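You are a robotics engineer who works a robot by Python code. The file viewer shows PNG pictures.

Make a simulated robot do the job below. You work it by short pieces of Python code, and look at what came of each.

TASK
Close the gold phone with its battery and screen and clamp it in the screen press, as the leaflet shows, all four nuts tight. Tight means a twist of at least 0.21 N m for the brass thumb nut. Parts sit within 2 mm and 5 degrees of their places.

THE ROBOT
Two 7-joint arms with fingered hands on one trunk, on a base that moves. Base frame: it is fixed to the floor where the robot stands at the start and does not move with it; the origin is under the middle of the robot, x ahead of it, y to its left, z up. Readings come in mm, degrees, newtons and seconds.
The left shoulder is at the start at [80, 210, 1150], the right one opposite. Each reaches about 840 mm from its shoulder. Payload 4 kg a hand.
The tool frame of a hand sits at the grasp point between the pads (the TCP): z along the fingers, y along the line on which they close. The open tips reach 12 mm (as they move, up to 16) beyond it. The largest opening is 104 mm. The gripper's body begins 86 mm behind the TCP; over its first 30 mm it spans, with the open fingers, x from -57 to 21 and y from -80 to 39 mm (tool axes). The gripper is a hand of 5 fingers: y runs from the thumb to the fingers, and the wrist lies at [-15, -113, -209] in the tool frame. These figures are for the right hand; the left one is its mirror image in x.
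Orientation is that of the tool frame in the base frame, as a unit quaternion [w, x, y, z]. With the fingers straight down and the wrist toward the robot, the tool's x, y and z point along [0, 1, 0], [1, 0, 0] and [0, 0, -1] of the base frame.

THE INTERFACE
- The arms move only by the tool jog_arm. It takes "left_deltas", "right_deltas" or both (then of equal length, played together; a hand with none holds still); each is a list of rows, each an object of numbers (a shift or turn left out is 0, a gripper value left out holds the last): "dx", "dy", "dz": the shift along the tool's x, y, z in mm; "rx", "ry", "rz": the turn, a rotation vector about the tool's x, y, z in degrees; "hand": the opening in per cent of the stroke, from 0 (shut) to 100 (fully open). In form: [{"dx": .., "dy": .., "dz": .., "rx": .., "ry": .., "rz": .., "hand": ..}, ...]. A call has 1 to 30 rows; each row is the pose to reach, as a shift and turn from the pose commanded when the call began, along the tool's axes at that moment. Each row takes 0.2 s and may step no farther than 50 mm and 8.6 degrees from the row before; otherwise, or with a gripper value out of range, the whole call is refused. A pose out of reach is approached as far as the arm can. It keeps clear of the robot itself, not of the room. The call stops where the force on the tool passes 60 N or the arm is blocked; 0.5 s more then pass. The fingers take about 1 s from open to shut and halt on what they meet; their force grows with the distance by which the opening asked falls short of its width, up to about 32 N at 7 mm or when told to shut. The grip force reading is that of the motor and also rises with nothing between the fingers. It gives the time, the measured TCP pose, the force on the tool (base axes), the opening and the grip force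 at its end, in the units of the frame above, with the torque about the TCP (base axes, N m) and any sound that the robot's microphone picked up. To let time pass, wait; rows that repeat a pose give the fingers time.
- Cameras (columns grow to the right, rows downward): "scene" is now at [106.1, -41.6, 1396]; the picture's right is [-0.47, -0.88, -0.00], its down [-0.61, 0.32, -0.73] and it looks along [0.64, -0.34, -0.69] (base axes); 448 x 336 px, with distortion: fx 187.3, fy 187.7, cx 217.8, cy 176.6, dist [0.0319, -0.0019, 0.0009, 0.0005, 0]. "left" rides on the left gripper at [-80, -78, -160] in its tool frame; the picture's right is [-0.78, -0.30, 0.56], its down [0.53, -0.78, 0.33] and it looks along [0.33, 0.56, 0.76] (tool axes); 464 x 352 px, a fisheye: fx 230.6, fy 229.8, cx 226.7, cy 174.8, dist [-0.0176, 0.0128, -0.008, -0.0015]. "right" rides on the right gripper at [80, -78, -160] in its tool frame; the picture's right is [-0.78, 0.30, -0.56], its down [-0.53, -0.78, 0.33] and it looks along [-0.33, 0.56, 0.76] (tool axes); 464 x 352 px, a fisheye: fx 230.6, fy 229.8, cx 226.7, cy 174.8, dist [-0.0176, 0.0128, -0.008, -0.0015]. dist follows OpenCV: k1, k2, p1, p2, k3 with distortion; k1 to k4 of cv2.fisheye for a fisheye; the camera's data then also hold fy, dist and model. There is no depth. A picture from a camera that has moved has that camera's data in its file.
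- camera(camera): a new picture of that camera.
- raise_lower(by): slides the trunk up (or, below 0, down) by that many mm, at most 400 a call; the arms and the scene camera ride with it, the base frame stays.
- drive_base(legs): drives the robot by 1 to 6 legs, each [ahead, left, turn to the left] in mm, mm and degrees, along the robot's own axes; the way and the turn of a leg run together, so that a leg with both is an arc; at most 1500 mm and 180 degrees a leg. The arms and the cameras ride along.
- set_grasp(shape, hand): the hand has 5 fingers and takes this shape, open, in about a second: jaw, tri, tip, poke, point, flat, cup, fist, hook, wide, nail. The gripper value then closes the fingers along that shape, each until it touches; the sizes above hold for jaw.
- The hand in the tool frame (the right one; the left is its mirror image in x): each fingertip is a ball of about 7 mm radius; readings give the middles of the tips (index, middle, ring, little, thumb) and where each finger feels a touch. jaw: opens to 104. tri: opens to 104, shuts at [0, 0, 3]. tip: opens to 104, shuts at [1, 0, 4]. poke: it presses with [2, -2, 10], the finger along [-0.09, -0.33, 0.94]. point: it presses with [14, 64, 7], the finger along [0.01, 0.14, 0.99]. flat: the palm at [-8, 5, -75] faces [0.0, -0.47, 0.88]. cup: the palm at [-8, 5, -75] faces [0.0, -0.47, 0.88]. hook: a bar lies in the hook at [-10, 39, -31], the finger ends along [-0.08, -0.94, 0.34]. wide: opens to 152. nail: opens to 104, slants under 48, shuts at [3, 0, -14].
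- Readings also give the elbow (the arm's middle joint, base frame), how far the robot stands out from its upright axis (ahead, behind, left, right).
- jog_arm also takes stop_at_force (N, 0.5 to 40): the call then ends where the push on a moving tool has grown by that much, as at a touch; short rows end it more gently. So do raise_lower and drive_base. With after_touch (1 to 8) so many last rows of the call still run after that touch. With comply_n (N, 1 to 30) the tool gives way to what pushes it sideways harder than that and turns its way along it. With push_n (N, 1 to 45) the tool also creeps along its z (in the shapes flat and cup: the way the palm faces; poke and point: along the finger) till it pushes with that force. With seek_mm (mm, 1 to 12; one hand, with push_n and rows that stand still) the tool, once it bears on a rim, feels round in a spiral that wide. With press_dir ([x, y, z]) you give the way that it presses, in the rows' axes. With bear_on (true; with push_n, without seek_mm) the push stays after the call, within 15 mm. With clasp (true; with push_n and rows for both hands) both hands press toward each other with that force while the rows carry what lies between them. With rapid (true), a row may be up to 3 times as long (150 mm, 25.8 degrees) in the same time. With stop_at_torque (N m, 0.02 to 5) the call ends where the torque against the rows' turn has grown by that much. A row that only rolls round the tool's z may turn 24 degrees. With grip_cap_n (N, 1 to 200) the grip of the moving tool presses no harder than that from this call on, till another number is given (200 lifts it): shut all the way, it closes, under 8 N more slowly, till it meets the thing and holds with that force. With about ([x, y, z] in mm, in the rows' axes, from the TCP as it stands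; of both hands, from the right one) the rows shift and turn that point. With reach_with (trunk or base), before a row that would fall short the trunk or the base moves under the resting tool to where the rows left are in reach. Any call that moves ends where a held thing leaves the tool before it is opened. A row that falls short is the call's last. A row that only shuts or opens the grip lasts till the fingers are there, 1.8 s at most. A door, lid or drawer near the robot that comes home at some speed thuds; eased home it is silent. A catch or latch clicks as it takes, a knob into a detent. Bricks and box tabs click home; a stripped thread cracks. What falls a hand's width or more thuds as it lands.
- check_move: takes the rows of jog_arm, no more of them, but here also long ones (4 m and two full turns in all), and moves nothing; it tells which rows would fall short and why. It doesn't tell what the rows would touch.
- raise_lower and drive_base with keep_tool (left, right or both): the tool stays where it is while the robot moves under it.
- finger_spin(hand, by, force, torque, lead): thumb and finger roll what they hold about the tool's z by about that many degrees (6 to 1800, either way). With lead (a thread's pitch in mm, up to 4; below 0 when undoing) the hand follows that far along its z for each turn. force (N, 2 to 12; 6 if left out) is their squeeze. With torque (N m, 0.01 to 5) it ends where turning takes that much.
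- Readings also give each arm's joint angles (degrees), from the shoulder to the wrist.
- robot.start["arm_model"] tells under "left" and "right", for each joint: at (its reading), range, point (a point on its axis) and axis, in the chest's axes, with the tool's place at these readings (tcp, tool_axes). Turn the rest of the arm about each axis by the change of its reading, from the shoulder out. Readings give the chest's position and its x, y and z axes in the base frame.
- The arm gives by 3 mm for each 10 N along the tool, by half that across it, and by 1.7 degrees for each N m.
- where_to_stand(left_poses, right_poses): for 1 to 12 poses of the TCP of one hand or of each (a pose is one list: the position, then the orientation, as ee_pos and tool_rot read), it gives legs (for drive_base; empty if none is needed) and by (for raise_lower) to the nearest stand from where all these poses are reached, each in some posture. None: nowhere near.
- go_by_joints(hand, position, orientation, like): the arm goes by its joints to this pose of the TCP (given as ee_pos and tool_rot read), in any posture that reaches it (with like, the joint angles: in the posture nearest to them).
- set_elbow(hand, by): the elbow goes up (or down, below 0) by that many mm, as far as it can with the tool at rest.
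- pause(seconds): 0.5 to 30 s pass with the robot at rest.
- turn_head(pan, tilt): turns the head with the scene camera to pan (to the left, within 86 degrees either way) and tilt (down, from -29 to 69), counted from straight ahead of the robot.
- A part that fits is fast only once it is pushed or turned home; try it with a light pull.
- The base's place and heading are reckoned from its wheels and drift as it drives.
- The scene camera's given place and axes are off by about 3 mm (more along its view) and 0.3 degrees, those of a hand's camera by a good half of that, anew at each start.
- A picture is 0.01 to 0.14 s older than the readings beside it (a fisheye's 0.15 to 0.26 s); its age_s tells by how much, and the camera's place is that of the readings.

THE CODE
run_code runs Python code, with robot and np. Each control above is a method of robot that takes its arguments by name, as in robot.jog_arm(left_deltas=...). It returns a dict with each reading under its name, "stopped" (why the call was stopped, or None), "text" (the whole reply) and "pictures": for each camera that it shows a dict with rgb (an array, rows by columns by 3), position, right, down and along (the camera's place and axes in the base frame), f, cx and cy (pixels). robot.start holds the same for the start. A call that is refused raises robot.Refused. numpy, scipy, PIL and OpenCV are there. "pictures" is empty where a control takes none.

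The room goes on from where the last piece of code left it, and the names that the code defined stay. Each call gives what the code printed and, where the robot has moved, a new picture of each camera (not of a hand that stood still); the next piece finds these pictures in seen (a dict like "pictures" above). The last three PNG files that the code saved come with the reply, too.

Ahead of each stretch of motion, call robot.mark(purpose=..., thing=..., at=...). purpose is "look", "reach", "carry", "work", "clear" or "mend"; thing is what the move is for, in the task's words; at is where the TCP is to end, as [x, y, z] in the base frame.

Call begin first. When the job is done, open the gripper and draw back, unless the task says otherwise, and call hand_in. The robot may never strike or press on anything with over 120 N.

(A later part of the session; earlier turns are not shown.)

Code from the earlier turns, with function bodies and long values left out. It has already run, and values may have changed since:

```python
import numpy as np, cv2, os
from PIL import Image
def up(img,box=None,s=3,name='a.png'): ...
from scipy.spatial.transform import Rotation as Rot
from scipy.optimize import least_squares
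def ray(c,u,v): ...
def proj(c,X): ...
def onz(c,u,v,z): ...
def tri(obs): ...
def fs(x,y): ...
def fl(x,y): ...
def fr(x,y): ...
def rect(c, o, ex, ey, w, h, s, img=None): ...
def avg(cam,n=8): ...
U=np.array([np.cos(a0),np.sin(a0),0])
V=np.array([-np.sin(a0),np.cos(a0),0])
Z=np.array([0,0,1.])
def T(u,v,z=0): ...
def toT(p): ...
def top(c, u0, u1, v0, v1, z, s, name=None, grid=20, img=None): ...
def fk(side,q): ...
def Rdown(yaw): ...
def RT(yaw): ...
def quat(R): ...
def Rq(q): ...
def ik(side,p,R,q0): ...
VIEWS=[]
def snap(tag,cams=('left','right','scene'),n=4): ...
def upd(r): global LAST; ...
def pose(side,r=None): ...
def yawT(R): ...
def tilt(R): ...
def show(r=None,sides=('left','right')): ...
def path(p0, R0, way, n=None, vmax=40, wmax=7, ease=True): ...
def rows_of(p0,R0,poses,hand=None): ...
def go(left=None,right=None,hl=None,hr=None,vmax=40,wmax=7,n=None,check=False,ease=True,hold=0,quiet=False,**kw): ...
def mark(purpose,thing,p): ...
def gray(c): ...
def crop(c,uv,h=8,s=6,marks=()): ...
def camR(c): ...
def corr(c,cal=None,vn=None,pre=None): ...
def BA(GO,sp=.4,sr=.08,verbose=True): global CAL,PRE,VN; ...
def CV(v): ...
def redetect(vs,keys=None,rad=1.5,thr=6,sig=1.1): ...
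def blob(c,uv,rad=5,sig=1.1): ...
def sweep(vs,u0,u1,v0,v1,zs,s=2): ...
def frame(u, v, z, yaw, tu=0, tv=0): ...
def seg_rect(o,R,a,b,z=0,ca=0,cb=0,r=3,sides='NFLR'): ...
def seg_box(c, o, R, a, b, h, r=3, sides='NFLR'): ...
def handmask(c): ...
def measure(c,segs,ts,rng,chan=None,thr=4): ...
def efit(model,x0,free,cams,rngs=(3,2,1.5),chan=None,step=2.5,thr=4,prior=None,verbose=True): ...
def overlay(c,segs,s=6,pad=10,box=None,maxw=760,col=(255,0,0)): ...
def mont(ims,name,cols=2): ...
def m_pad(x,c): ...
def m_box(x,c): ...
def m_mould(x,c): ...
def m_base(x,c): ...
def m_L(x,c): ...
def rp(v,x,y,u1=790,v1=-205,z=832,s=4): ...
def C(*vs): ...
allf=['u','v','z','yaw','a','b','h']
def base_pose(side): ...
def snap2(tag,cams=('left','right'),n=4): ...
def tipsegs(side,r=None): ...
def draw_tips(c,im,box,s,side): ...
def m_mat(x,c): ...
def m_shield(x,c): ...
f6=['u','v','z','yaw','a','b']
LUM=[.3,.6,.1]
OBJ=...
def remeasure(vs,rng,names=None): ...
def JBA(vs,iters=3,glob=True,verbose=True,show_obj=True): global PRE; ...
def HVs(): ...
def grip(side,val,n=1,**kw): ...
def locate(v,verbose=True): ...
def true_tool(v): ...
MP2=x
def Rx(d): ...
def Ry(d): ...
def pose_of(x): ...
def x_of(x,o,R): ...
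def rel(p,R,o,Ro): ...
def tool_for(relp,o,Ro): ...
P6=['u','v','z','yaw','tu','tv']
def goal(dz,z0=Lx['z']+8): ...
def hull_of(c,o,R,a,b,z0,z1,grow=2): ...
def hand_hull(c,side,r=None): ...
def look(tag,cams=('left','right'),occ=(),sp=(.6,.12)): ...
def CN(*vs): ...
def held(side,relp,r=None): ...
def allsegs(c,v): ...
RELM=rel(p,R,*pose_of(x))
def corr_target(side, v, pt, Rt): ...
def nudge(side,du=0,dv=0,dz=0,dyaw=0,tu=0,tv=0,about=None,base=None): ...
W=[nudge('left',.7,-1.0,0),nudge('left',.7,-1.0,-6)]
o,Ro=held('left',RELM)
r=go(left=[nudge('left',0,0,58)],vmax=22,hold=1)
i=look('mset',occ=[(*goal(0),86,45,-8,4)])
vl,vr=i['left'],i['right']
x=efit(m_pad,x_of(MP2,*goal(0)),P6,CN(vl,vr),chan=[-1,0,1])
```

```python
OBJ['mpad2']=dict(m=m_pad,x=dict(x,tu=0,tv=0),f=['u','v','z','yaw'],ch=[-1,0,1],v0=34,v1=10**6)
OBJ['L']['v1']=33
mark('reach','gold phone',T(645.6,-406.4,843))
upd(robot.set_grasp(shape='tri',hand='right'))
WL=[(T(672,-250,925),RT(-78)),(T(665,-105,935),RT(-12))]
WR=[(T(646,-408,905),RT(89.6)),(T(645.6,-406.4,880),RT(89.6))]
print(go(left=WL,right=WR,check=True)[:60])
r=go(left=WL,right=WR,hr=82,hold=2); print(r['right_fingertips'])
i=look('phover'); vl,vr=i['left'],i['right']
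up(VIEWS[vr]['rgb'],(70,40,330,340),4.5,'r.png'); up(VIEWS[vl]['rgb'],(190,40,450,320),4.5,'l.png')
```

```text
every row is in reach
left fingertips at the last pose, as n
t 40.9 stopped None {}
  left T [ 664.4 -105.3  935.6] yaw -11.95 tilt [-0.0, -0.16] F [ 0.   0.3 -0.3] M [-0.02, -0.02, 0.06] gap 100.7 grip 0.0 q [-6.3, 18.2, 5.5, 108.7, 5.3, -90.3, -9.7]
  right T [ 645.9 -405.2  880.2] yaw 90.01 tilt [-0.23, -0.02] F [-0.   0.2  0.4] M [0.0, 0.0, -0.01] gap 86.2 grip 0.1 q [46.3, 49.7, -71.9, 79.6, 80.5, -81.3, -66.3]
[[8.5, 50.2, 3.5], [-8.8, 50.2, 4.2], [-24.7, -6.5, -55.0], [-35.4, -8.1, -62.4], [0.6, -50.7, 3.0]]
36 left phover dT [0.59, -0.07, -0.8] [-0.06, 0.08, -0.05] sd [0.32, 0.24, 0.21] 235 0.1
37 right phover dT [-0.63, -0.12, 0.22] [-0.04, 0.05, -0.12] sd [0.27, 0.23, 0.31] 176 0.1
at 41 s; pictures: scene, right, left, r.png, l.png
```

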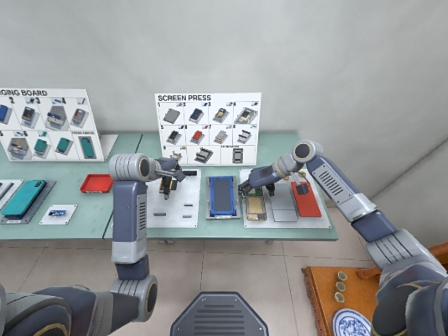

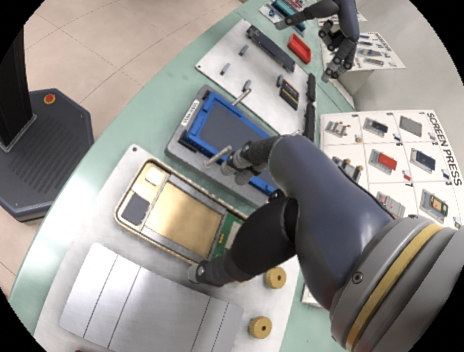

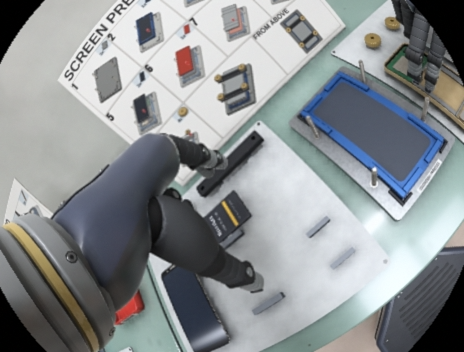

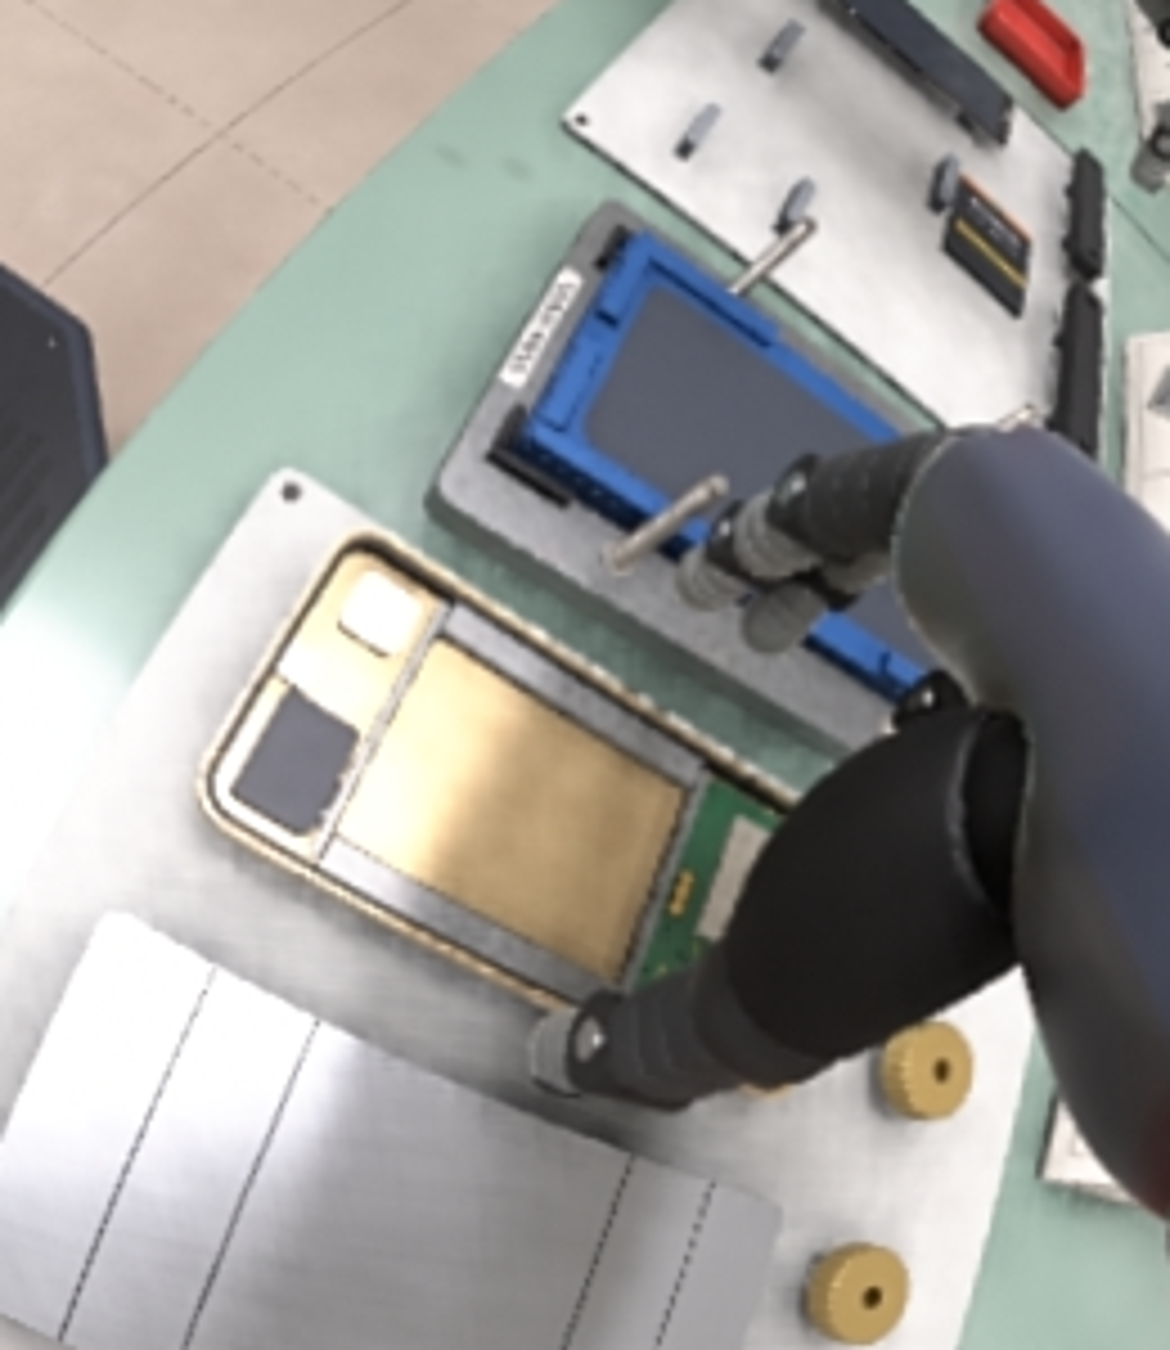

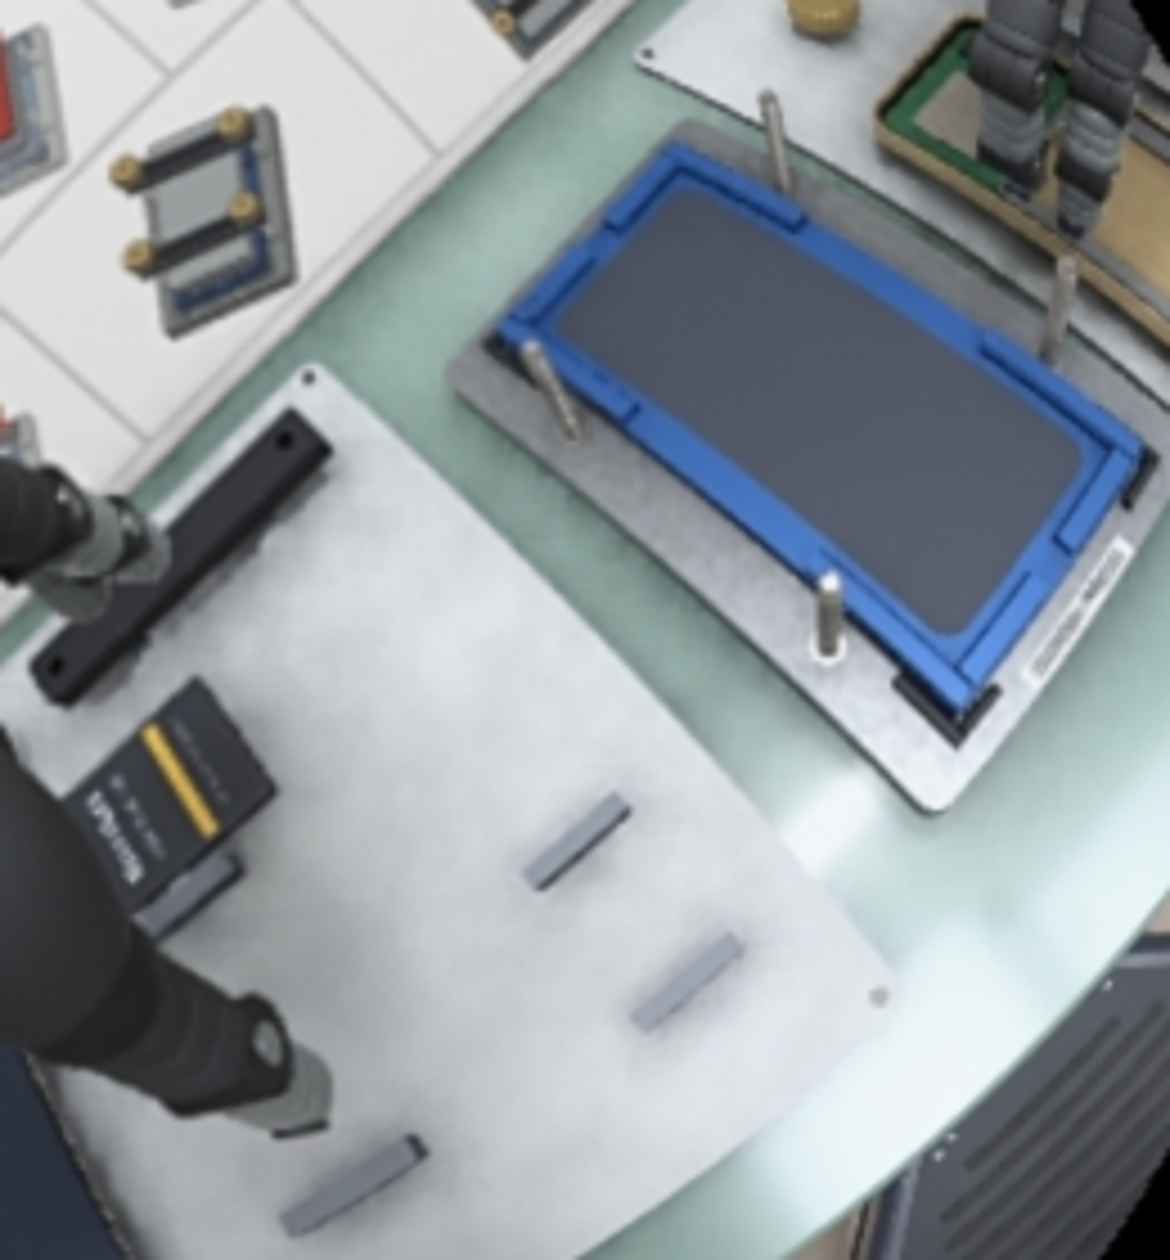

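```python
def topo(c,o,R,a0,a1,b0,b1,z,s,grid=10):
    im=rect(c,o+R@np.array([a1,b1,z]),-R[:,1],-R[:,0],b1-b0,a1-a0,s).copy()
    for u in np.arange(np.ceil(a0/grid)*grid,a1,grid):
        y=int(round((a1-u)*s-.5)); cv2.line(im,(0,y),(10,y),(255,0,0),1); cv2.putText(im,str(int(u)),(11,y+4),0,.4,(255,0,0),1)
    for v in np.arange(np.ceil(b0/grid)*grid,b1,grid):
        x=int(round((b1-v)*s-.5)); cv2.line(im,(x,0),(x,10),(255,0,0),1); cv2.putText(im,str(int(v)),(x-10,22),0,.4,(255,0,0),1)
    return im
o,R=frame(645.7,-406.6,0,-.4)
Image.fromarray(np.hstack([topo(CV(v),o,R,-85,85,-45,45,842,5) for v in (6,9,18,37)])).save('s.png')
Image.fromarray(np.hstack([topo(CV(v),o,R,-85,85,-45,45,837,5) for v in (26,9,18,37)])).save('r.png')
o,R=pose_of(OBJ['mpad2']['x'])
Image.fromarray(np.hstack([topo(CV(v),o,R,-95,95,-52,52,z,5) for v,z in ((36,0),(34,3.5),(37,3.5))])).save('l.png')
```

```text
at 41 s; pictures: s.png, r.png, l.png
```

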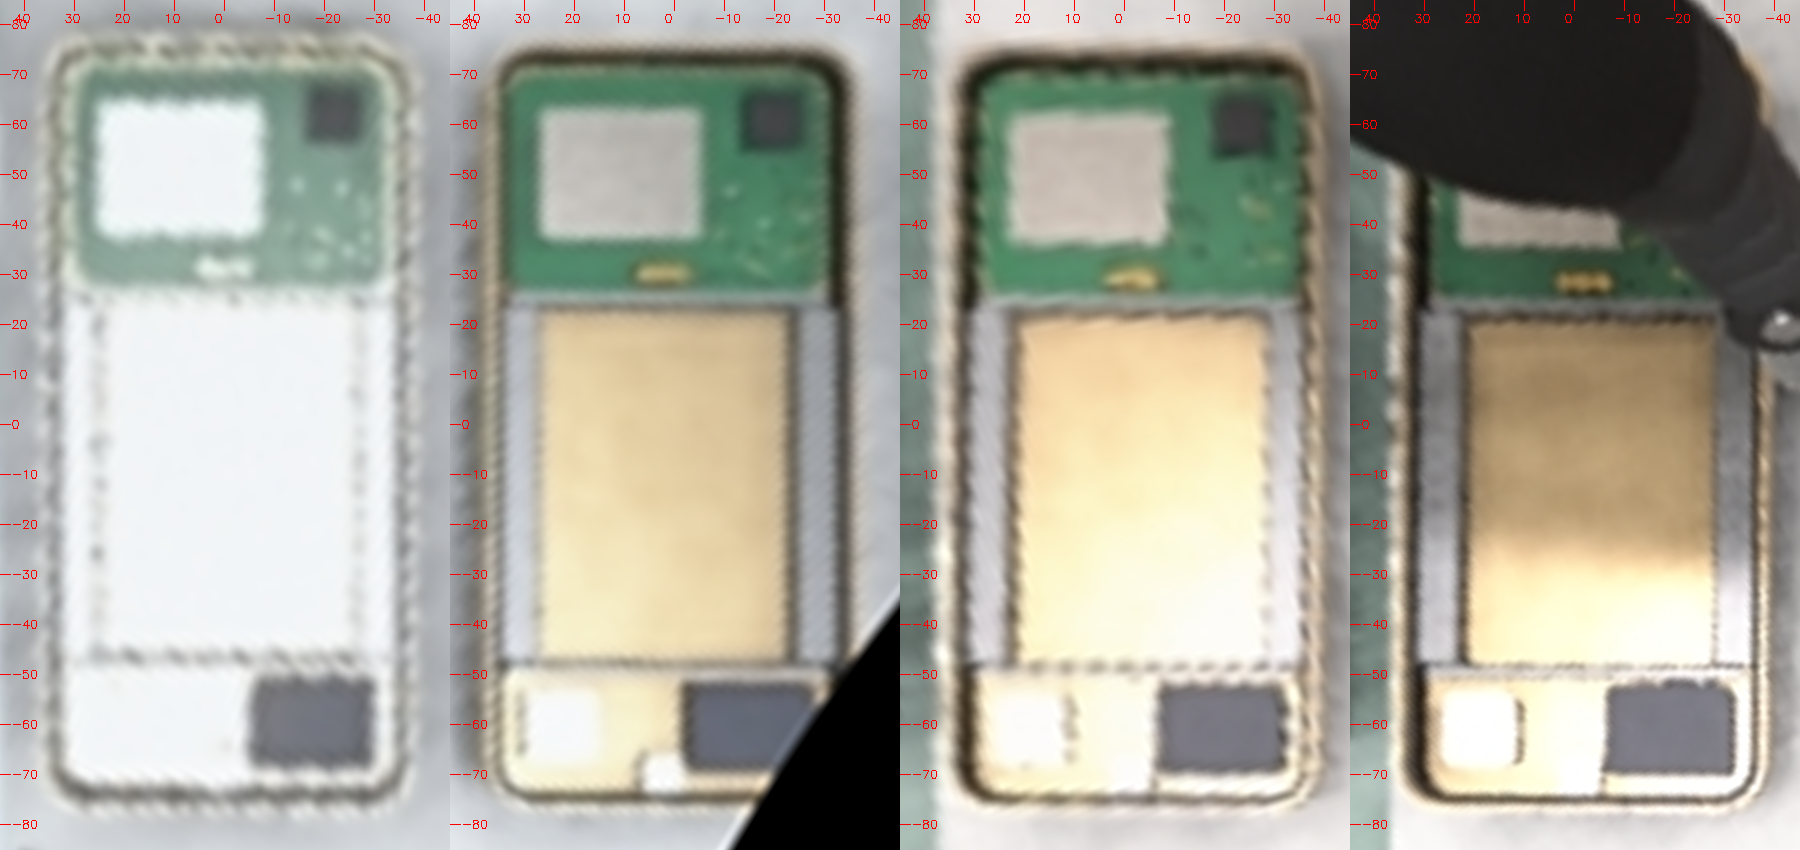

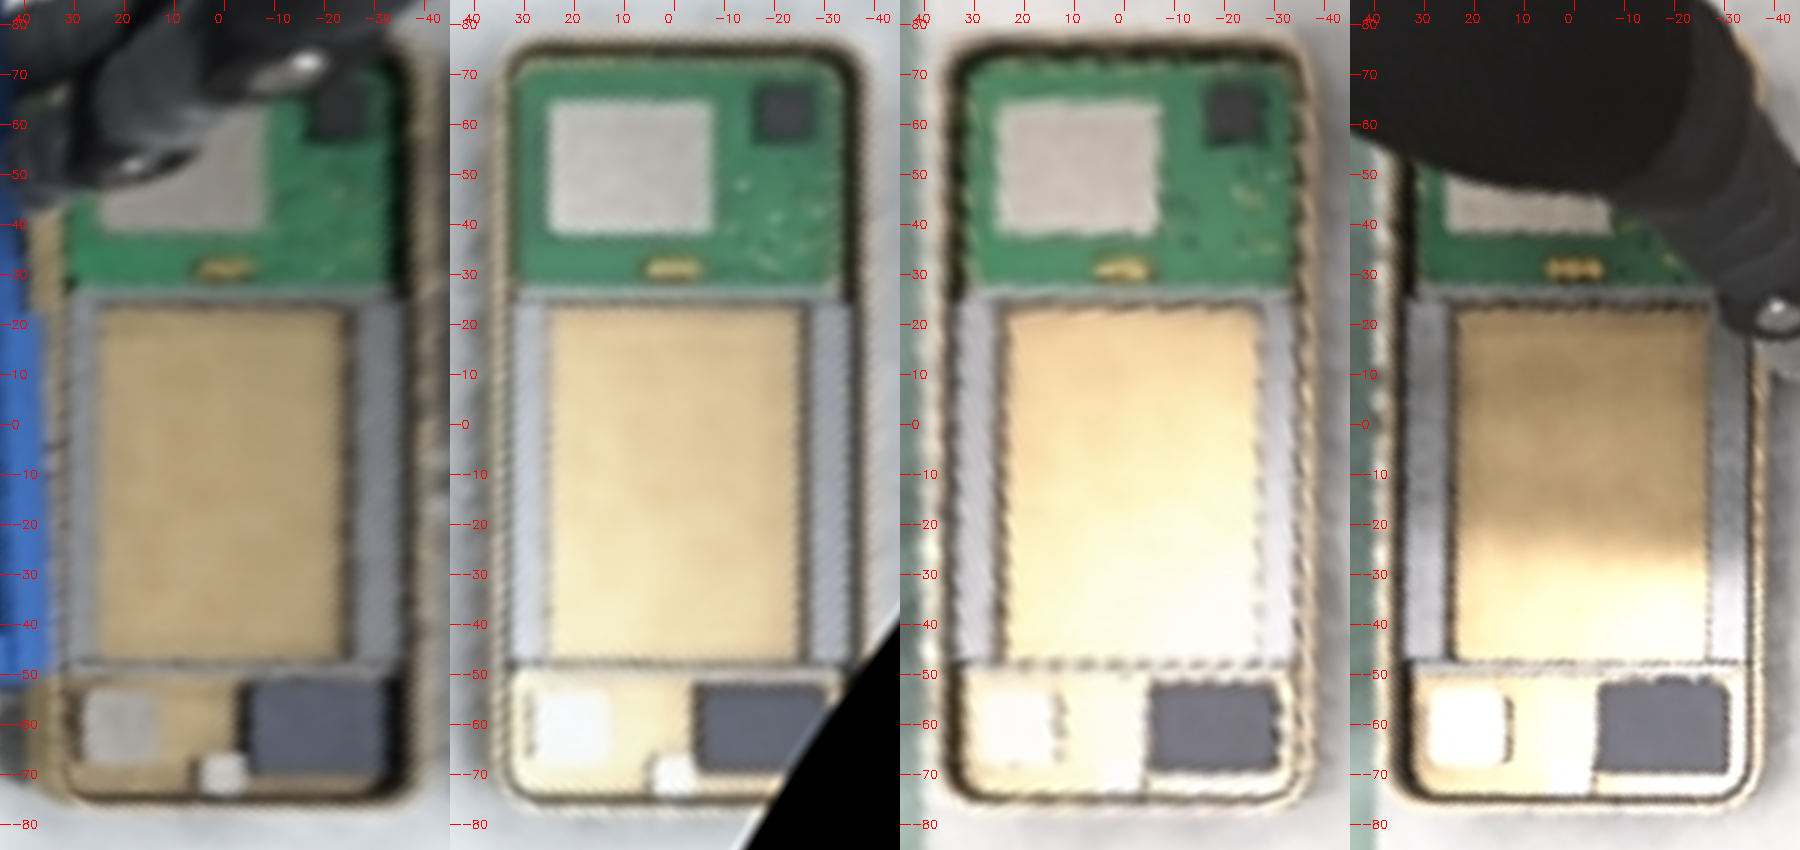

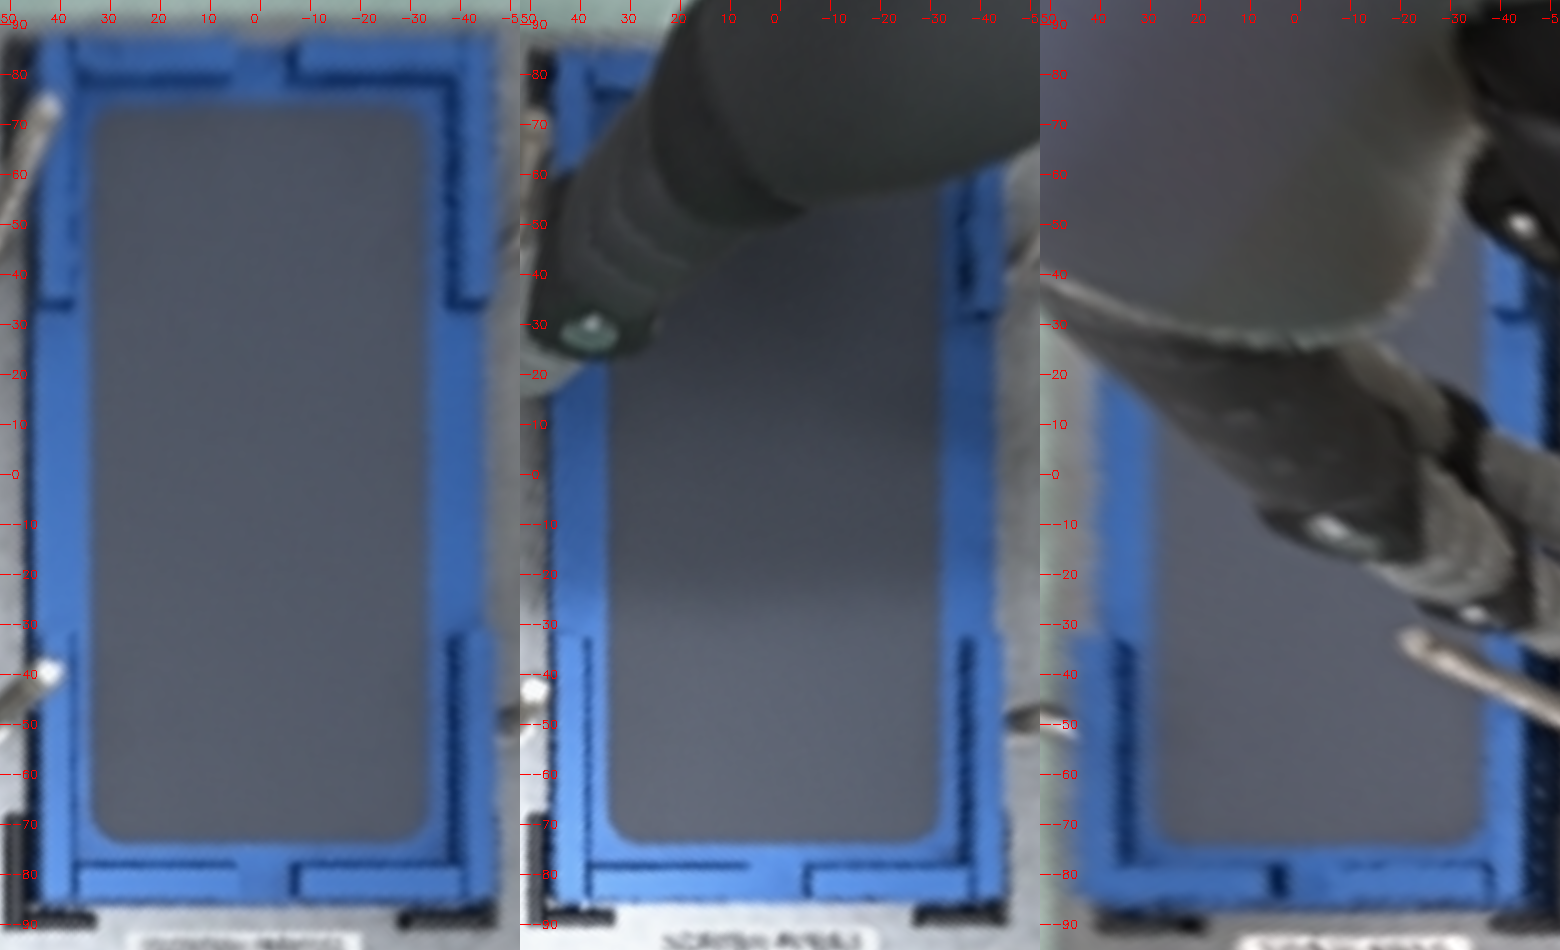

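```python
redetect([36],['aNR','aFR','bFL'],thr=12,sig=1.3); redetect([37],['aNR','bNL','n2','n3'],thr=12,sig=1.3)
remeasure(HVs(),1.3); JBA(HVs(),3,verbose=4,show_obj=['mpad2','shield','bat'])
pv=C(6,7,9,10,18,37,34,26,12)
PH=efit(m_box,dict(u=646,v=-407,z=841.5,yaw=-.4,a=77,b=37,h=8,r=12),allf,pv,rngs=(2,1.5,1.2),chan=[1,0,-1])
def m_rect(x,c):
    o,R=frame(x['u'],x['v'],x['z'],x['yaw']); return seg_rect(o,R,x['a'],x['b'],r=2.5)
pv2=C(9,10,18,37,34,26,7)
BAY=efit(m_rect,dict(u=634.3,v=-407.2,z=836,yaw=-.4,a=35.7,b=25),f6,pv2,rngs=(1.5,1.2,1),chan=[1,0,-1])
SPK=efit(m_rect,dict(u=585,v=-423.5,z=838,yaw=-.4,a=9,b=12.5),['u','v','z','a','b'],C(6,9,10,18,37,34,26,7),rngs=(1.5,1.2,1),chan=LUM,step=2)
mont([overlay(c,m_box(PH,c)+m_rect(BAY,c)+m_rect(SPK,c),8,pad=6) for c in C(9,18,37,34)],'s.png')
```

```text
left [1.25, -0.5, 1.28, -0.16, 0.12, 0.08] [0.56, 0.4, 0.72, 0.06, 0.05, 0.08]
right [2.22, 0.72, -0.99, 0.05, 0.25, -0.02] [0.72, 0.5, 0.81, 0.07, 0.05, 0.08]
34 left mset dT [0.07, 0.08, -0.24] [-0.02, -0.03, 0.01] sd [0.41, 0.46, 0.38] 121 0.08
35 right mset dT [-0.22, -0.22, -0.15] [0.11, -0.03, 0.07] sd [0.4, 0.33, 0.3] 180 0.08
36 left phover dT [0.46, -0.14, -0.81] [-0.04, 0.07, -0.01] sd [0.36, 0.28, 0.27] 235 0.06
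37 right phover dT [-0.46, 0.28, 0.38] [-0.09, 0.02, -0.15] sd [0.33, 0.3, 0.33] 172 0.09
bat {'u': 732.3, 'v': -55.57, 'z': 828.44, 'yaw': 89.91, 'a': 34.23, 'b': 24.94, 'h': 3.45}
shield {'u': 696.84, 'v': -397.0, 'z': 838.68, 'yaw': -0.34, 'a': 13.24, 'b': 16.21}
mpad2 {'u': 676.91, 'v': -279.35, 'z': 842.48, 'yaw': 2.4, 'a': 73.7, 'b': 33.8, 'tu': 0, 'tv': 0}
{'u': 645.8, 'v': -406.46, 'z': 841.91, 'yaw': -0.71, 'a': 77.72, 'b': 37.73, 'h': 7.3, 'r': 12}
   per view n, med|r|: [(37, 0.17), (48, 0.52), (72, 0.09), (68, 0.33), (94, 0.12), (82, 0.38), (86, 0.14), (51, 0.11), (28, 0.38)]
{'u': 634.2, 'v': -406.49, 'z': 836.29, 'yaw': -0.77, 'a': 35.41, 'b': 25.33}
   per view n, med|r|: [(51, 0.12), (41, 0.21), (46, 0.22), (69, 0.19), (58, 0.22), (60, 0.22), (29, 0.18)]
{'u': 585.16, 'v': -423.39, 'z': 838.42, 'yaw': -0.4, 'a': 9.53, 'b': 13.17}
   per view n, med|r|: [(16, 0.18), (7, 0.47), (16, 0.17), (24, 0.14), (36, 0.08), (19, 0.12), (19, 0.12), (10, 0.18)]
at 41 s; pictures: s.png
```

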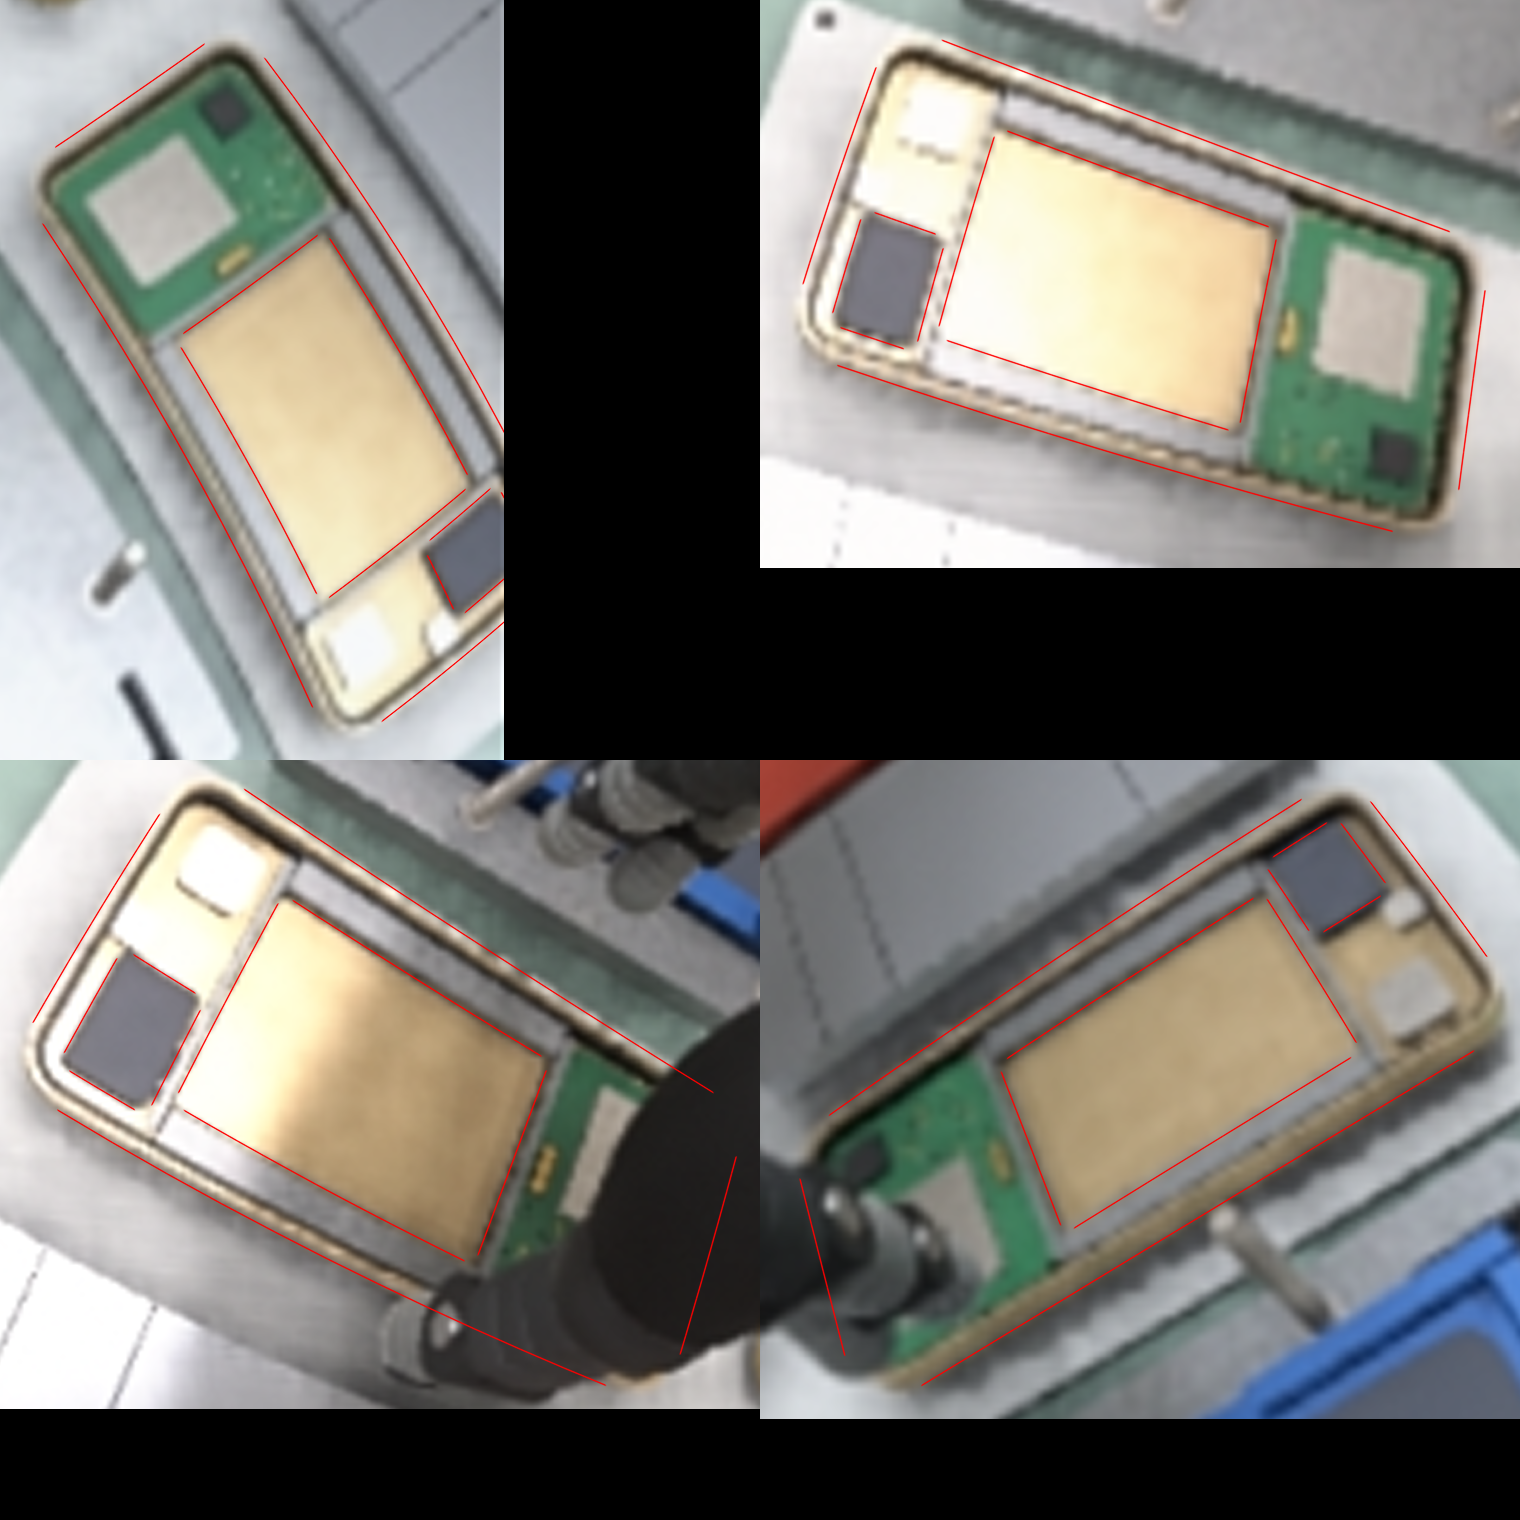

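```python
def mfit(models,x0,free,cams,rngs=(2.5,1.5,1.2),step=2.5,thr=4,prior=None,verbose=True):
    x=dict(x0)
    for rng in rngs:
        ms=[]
        for c in cams:
            for model,chan in models:
                segs=model(x,c)
                ts=[(lambda n:(np.arange(n)+.5)/n)(max(2,int(np.linalg.norm(proj(c,s[0])-proj(c,s[1]))/step))) for s in segs]
                ms.append((c,model,measure(c,segs,ts,rng,chan,thr)))
        def f(p,parts=False):
            y=dict(x); y.update(zip(free,p)); res=[]
            for c,model,m in ms:
                if not len(m): res.append(np.zeros(0)); continue
                sg=np.array([s[:2] for s in model(y,c)]); i=m[:,0].astype(int)
                X=sg[i,0]+m[:,1:2]*(sg[i,1]-sg[i,0]); res.append(((proj(c,X)-m[:,2:4])*m[:,4:6]).sum(1))
            if parts: return res
            if prior: res.append(np.array([(y[k]-v[0])/v[1] for k,v in prior.items()]))
            return np.concatenate(res)
        s=least_squares(f,[x[k] for k in free],loss='cauchy',f_scale=.4); x.update(zip(free,map(float,s.x)))
    if verbose:
        print({k:round(float(v),2) for k,v in x.items() if k in free or k in P6},[(len(r),round(float(np.median(abs(r))),2)) if len(r) else 0 for r in f(s.x,True)])
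    return x
o,R=frame(PH['u'],PH['v'],PH['z'],-.7)
def loc(x): return R.T@(T(x['u'],x['v'],x['z'])-o)
BAYo,SPKo,SHo=loc(BAY),loc(SPK),loc(OBJ['shield']['x']); print(BAYo,SPKo,SHo)
def m_ph1(x,c):
    o,R=pose_of(x); return seg_box(c,o,R,77.6,37.7,7.3,r=12)+seg_rect(o,R,35.41,25.33,BAYo[2],BAYo[0],BAYo[1],r=3)
def m_ph2(x,c):
    o,R=pose_of(x); return seg_rect(o,R,9.5,13.15,SPKo[2],SPKo[0],SPKo[1],r=2.5)+seg_rect(o,R,13.24,16.21,SHo[2],SHo[0],SHo[1],r=2.5)
PHM=[(m_ph1,[1,0,-1]),(m_ph2,LUM)]
XP=dict(u=PH['u'],v=PH['v'],z=PH['z'],yaw=-.7,tu=0,tv=0)
mfit(PHM,XP,P6,C(37)); mfit(PHM,XP,P6,C(37,34))
OBJ['shield']['v1']=len(VIEWS)-1
pt,Rt=corr_target('right',37,T(645.8,-406.3,842.6),RT(89.3)@Rx(-.5))
r=go(right=[(pt+10*Z,Rt),(pt,Rt)],vmax=12,stop_at_force=4,hold=1)
if not r['stopped']:
    i=look('pdown',('right',)); p,R=true_tool(i['right']); print('true',toT(p),yawT(R),tilt(R))
```

```text
[-11.6  -0.2  -5.6] [-60.4 -17.7  -3.5] [50.9 10.1 -3.2]
{'u': 645.98, 'v': -406.0, 'z': 840.65, 'yaw': -0.57, 'tu': 0.03, 'tv': -0.15} [(158, 0.21), (27, 0.16)]
{'u': 645.76, 'v': -406.6, 'z': 841.93, 'yaw': -0.77, 'tu': 0.06, 'tv': -0.16} [(158, 0.28), (27, 0.13), (144, 0.13), (21, 0.07)]
t 43.0 stopped None {}
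  right T [ 647.7 -406.7  843.1] yaw 89.32 tilt [0.18, 0.59] F [ 0.3 -0.7  0. ] M [-0.01, -0.02, -0.02] gap 86.2 grip 0.0 q [46.8, 45.7, -73.0, 76.0, 78.3, -78.0, -71.2]
38 right pdown dT [1.33, 1.22, -0.26] [-0.03, 0.09, -0.09] sd [0.22, 0.3, 0.3] 175 0.12
true [ 649.  -405.7  842.6] 89.23349577790188 [0.1 0.5]
at 43 s; pictures: scene, right
```

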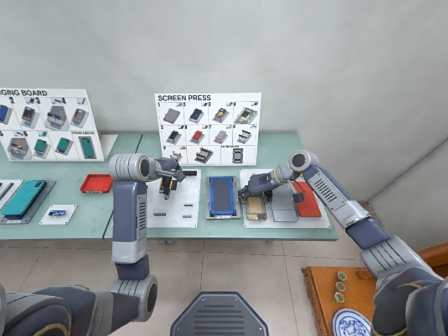

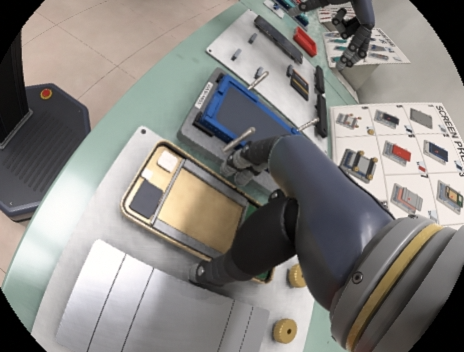

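```python
r=grip('right',55,grip_cap_n=10)
mark('carry','gold phone',T(677,-279.5,853))
r=go(right=[nudge('right',0,0,12)],vmax=5,hold=2); print(r.get('right_touch'),r.get('right_mean force'),r['right_fingertips'])
o,Ro=pose_of(dict(XP,z=XP['z']+12))
i=look('plift',occ=[(o,Ro,77,37,-8,0)]); vl,vr=i['left'],i['right']
x=mfit(PHM,dict(XP,z=XP['z']+12),P6,CN(vr,vl))
p,R=true_tool(vr); RELP=rel(p,R,*pose_of(x)); print('true tool',toT(p),yawT(R),tilt(R),RELP[0])
def ovs(models,x,c): return sum([m(x,c) for m,_ in models],[])
mont([overlay(c,ovs(PHM,x,c),6,pad=10) for c in C(vl,vr)],'s.png')
```

```text
t 44.3 stopped None {}
  right T [ 647.9 -406.7  843.3] yaw 89.32 tilt [0.3, 0.6] F [ 0.7 -1.3 -0.2] M [0.0, 0.02, 0.01] gap 72.8 grip 10.3 q [46.8, 45.7, -73.0, 76.0, 78.3, -78.0, -71.2]
  tips [[9.7, 43.1, 4.1], [-9.4, 41.6, 4.2], [-25.3, -7.0, -61.1], [-36.1, -7.2, -66.5], [1.2, -41.6, 2.8]] {'right_touch': [[8.3, 36.6, 4.3], [-8.6, 36.2, 4.5], None, None, [0.7, -36.6, 3.0]]}
t 45.9 stopped None {}
  right T [ 647.3 -407.   854.3] yaw 89.32 tilt [0.3, 0.6] F [-0.4  0.  -0.9] M [0.02, 0.01, -0.02] gap 72.8 grip 9.5 q [47.1, 47.0, -73.2, 77.2, 79.3, -78.5, -69.8]
[[8.7, 36.8, 3.9], [-9.8, 36.9, 4.2], None, None, [0.2, -36.6, 4.3]] [0.15, -0.2, -0.77] [[9.7, 43.1, 4.1], [-9.4, 41.6, 4.2], [-25.0, -4.7, -65.5], [-36.6, -6.4, -70.0], [1.2, -41.6, 2.8]]
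39 left plift dT [0.43, -0.22, -0.88] [0.01, 0.08, -0.04] sd [0.33, 0.25, 0.22] 221 0.07
40 right plift dT [-0.32, 0.05, 0.66] [-0.1, 0.03, -0.08] sd [0.23, 0.32, 0.3] 162 0.09
{'u': 645.87, 'v': -406.96, 'z': 853.34, 'yaw': -0.92, 'tu': -0.37, 'tv': 0.79} [(157, 0.24), (26, 0.33), (44, 0.14), (14, 0.17)]
true tool [ 647.  -407.3  854.8] 89.24524171425735 [0.3 0.5] [1.2 0.3 1.5]
at 46 s; pictures: scene, right, s.png
```

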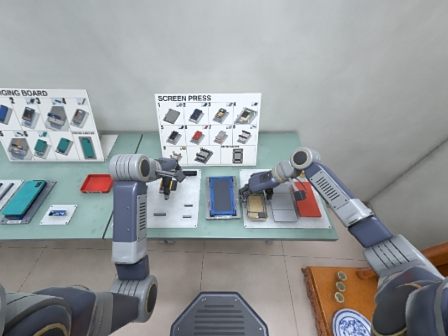

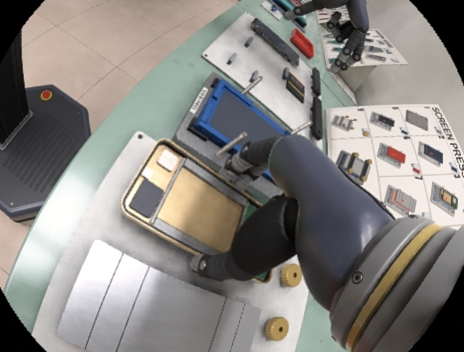

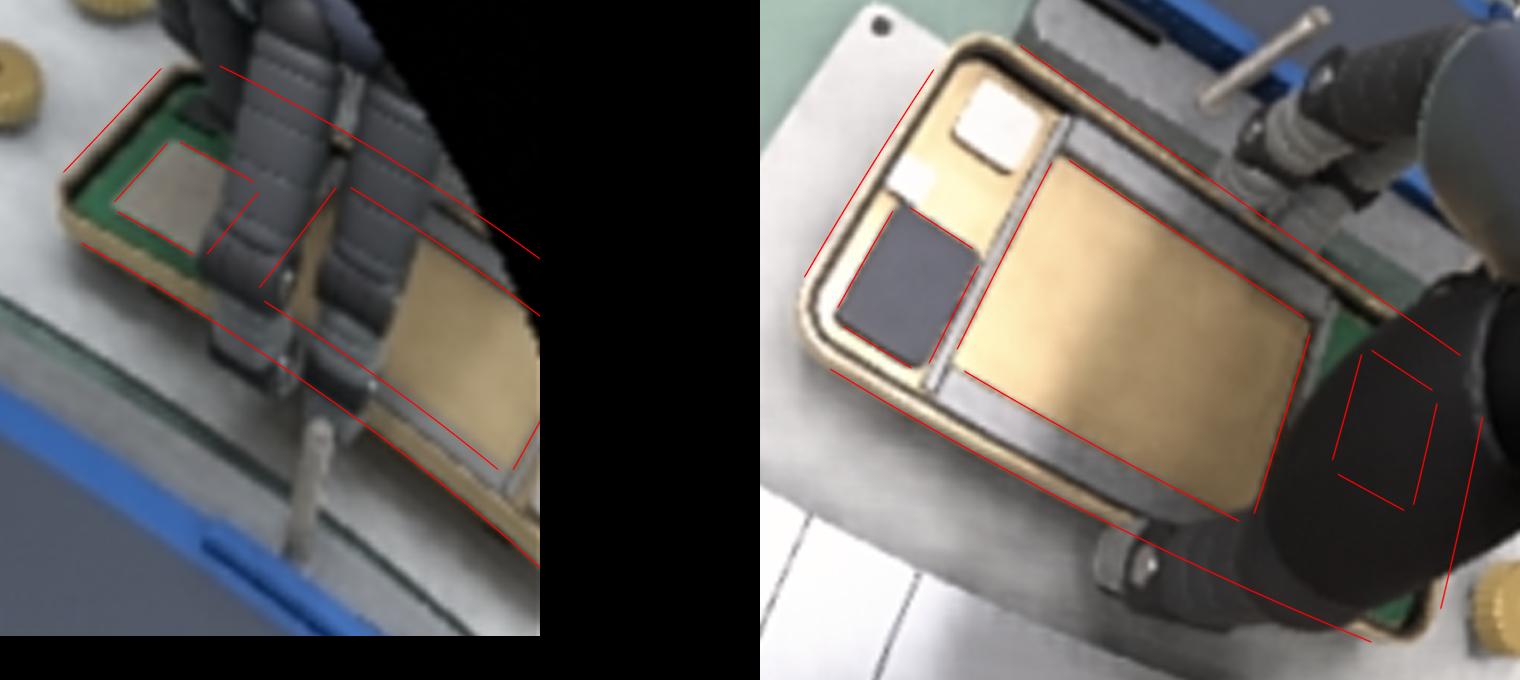

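```python
M2=OBJ['mpad2']['x']
def goalP(dz): return frame(M2['u'],M2['v'],M2['z']+7.8+dz,M2['yaw'])
pt,Rt=tool_for(RELP,*goalP(13)); p0,R0=pose('right')
W=[(p0+T(2,0,32),R0),(p0+T(10,22,48),R0),(pt+T(-3,-12,39),Rt),(pt+26*Z,Rt),(pt,Rt)]
r=go(right=W,vmax=20,hold=2); print(r.get('right_touch'))
o,Ro=held('right',RELP)
i=look('pover',occ=[(o,Ro,77,37,-8,0)]); vl,vr=i['left'],i['right']
x=mfit(PHM,x_of(XP,o,Ro),P6,CN(vr,vl))
p,R=true_tool(vr); print('true tool',toT(p),yawT(R),tilt(R),rel(p,R,*pose_of(x))[0], M2)
for v in (vl,vr): mfit(PHM,x,['u','v','yaw'],CN(v))
mont([overlay(CV(v),ovs(PHM,x,CV(v))+allsegs(CV(v),v),6,box=b,maxw=900) for v,b in((vl,(280,50,460,230)),(vr,(90,110,290,310)))],'s.png')
```

```text
t 48.8 stopped None {}
  right T [ 678.3 -279.3  866.1] yaw 92.44 tilt [0.9, 1.25] F [ 0.4  0.3 -0.7] M [0.0, 0.01, -0.05] gap 72.8 grip 10.1 q [23.1, 52.0, -68.6, 67.4, 79.5, -70.4, -61.7]
[[8.5, 36.8, 3.7], [-8.8, 37.2, 4.3], None, None, [0.7, -37.0, 4.1]]
41 left pover dT [0.36, -0.25, -0.98] [0.02, 0.08, -0.06] sd [0.38, 0.32, 0.29] 140 0.06
42 right pover dT [0.65, 0.18, -0.53] [-0.11, -0.06, 0.07] sd [0.37, 0.24, 0.4] 116 0.1
{'u': 677.17, 'v': -278.46, 'z': 864.22, 'yaw': 2.48, 'tu': 0.6, 'tv': 0.27} [(155, 0.24), (24, 0.26), (111, 0.14), (24, 0.7)]
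true tool [ 679.1 -279.3  865.5] 92.50629805057305 [1.  1.2] [1.9 0.9 1.3] {'u': 676.9083141285736, 'v': -279.34727892207513, 'z': 842.4769413327972, 'yaw': 2.4031501234288233, 'a': 73.69535192110183, 'b': 33.79772247655658, 'tu': 0, 'tv': 0}
{'u': 677.2, 'v': -278.47, 'z': 864.22, 'yaw': 2.48, 'tu': 0.6, 'tv': 0.27} [(112, 0.16), (24, 0.7)]
{'u': 677.16, 'v': -278.44, 'z': 864.22, 'yaw': 2.49, 'tu': 0.6, 'tv': 0.27} [(155, 0.24), (24, 0.26)]
at 49 s; pictures: scene, right, s.png
```

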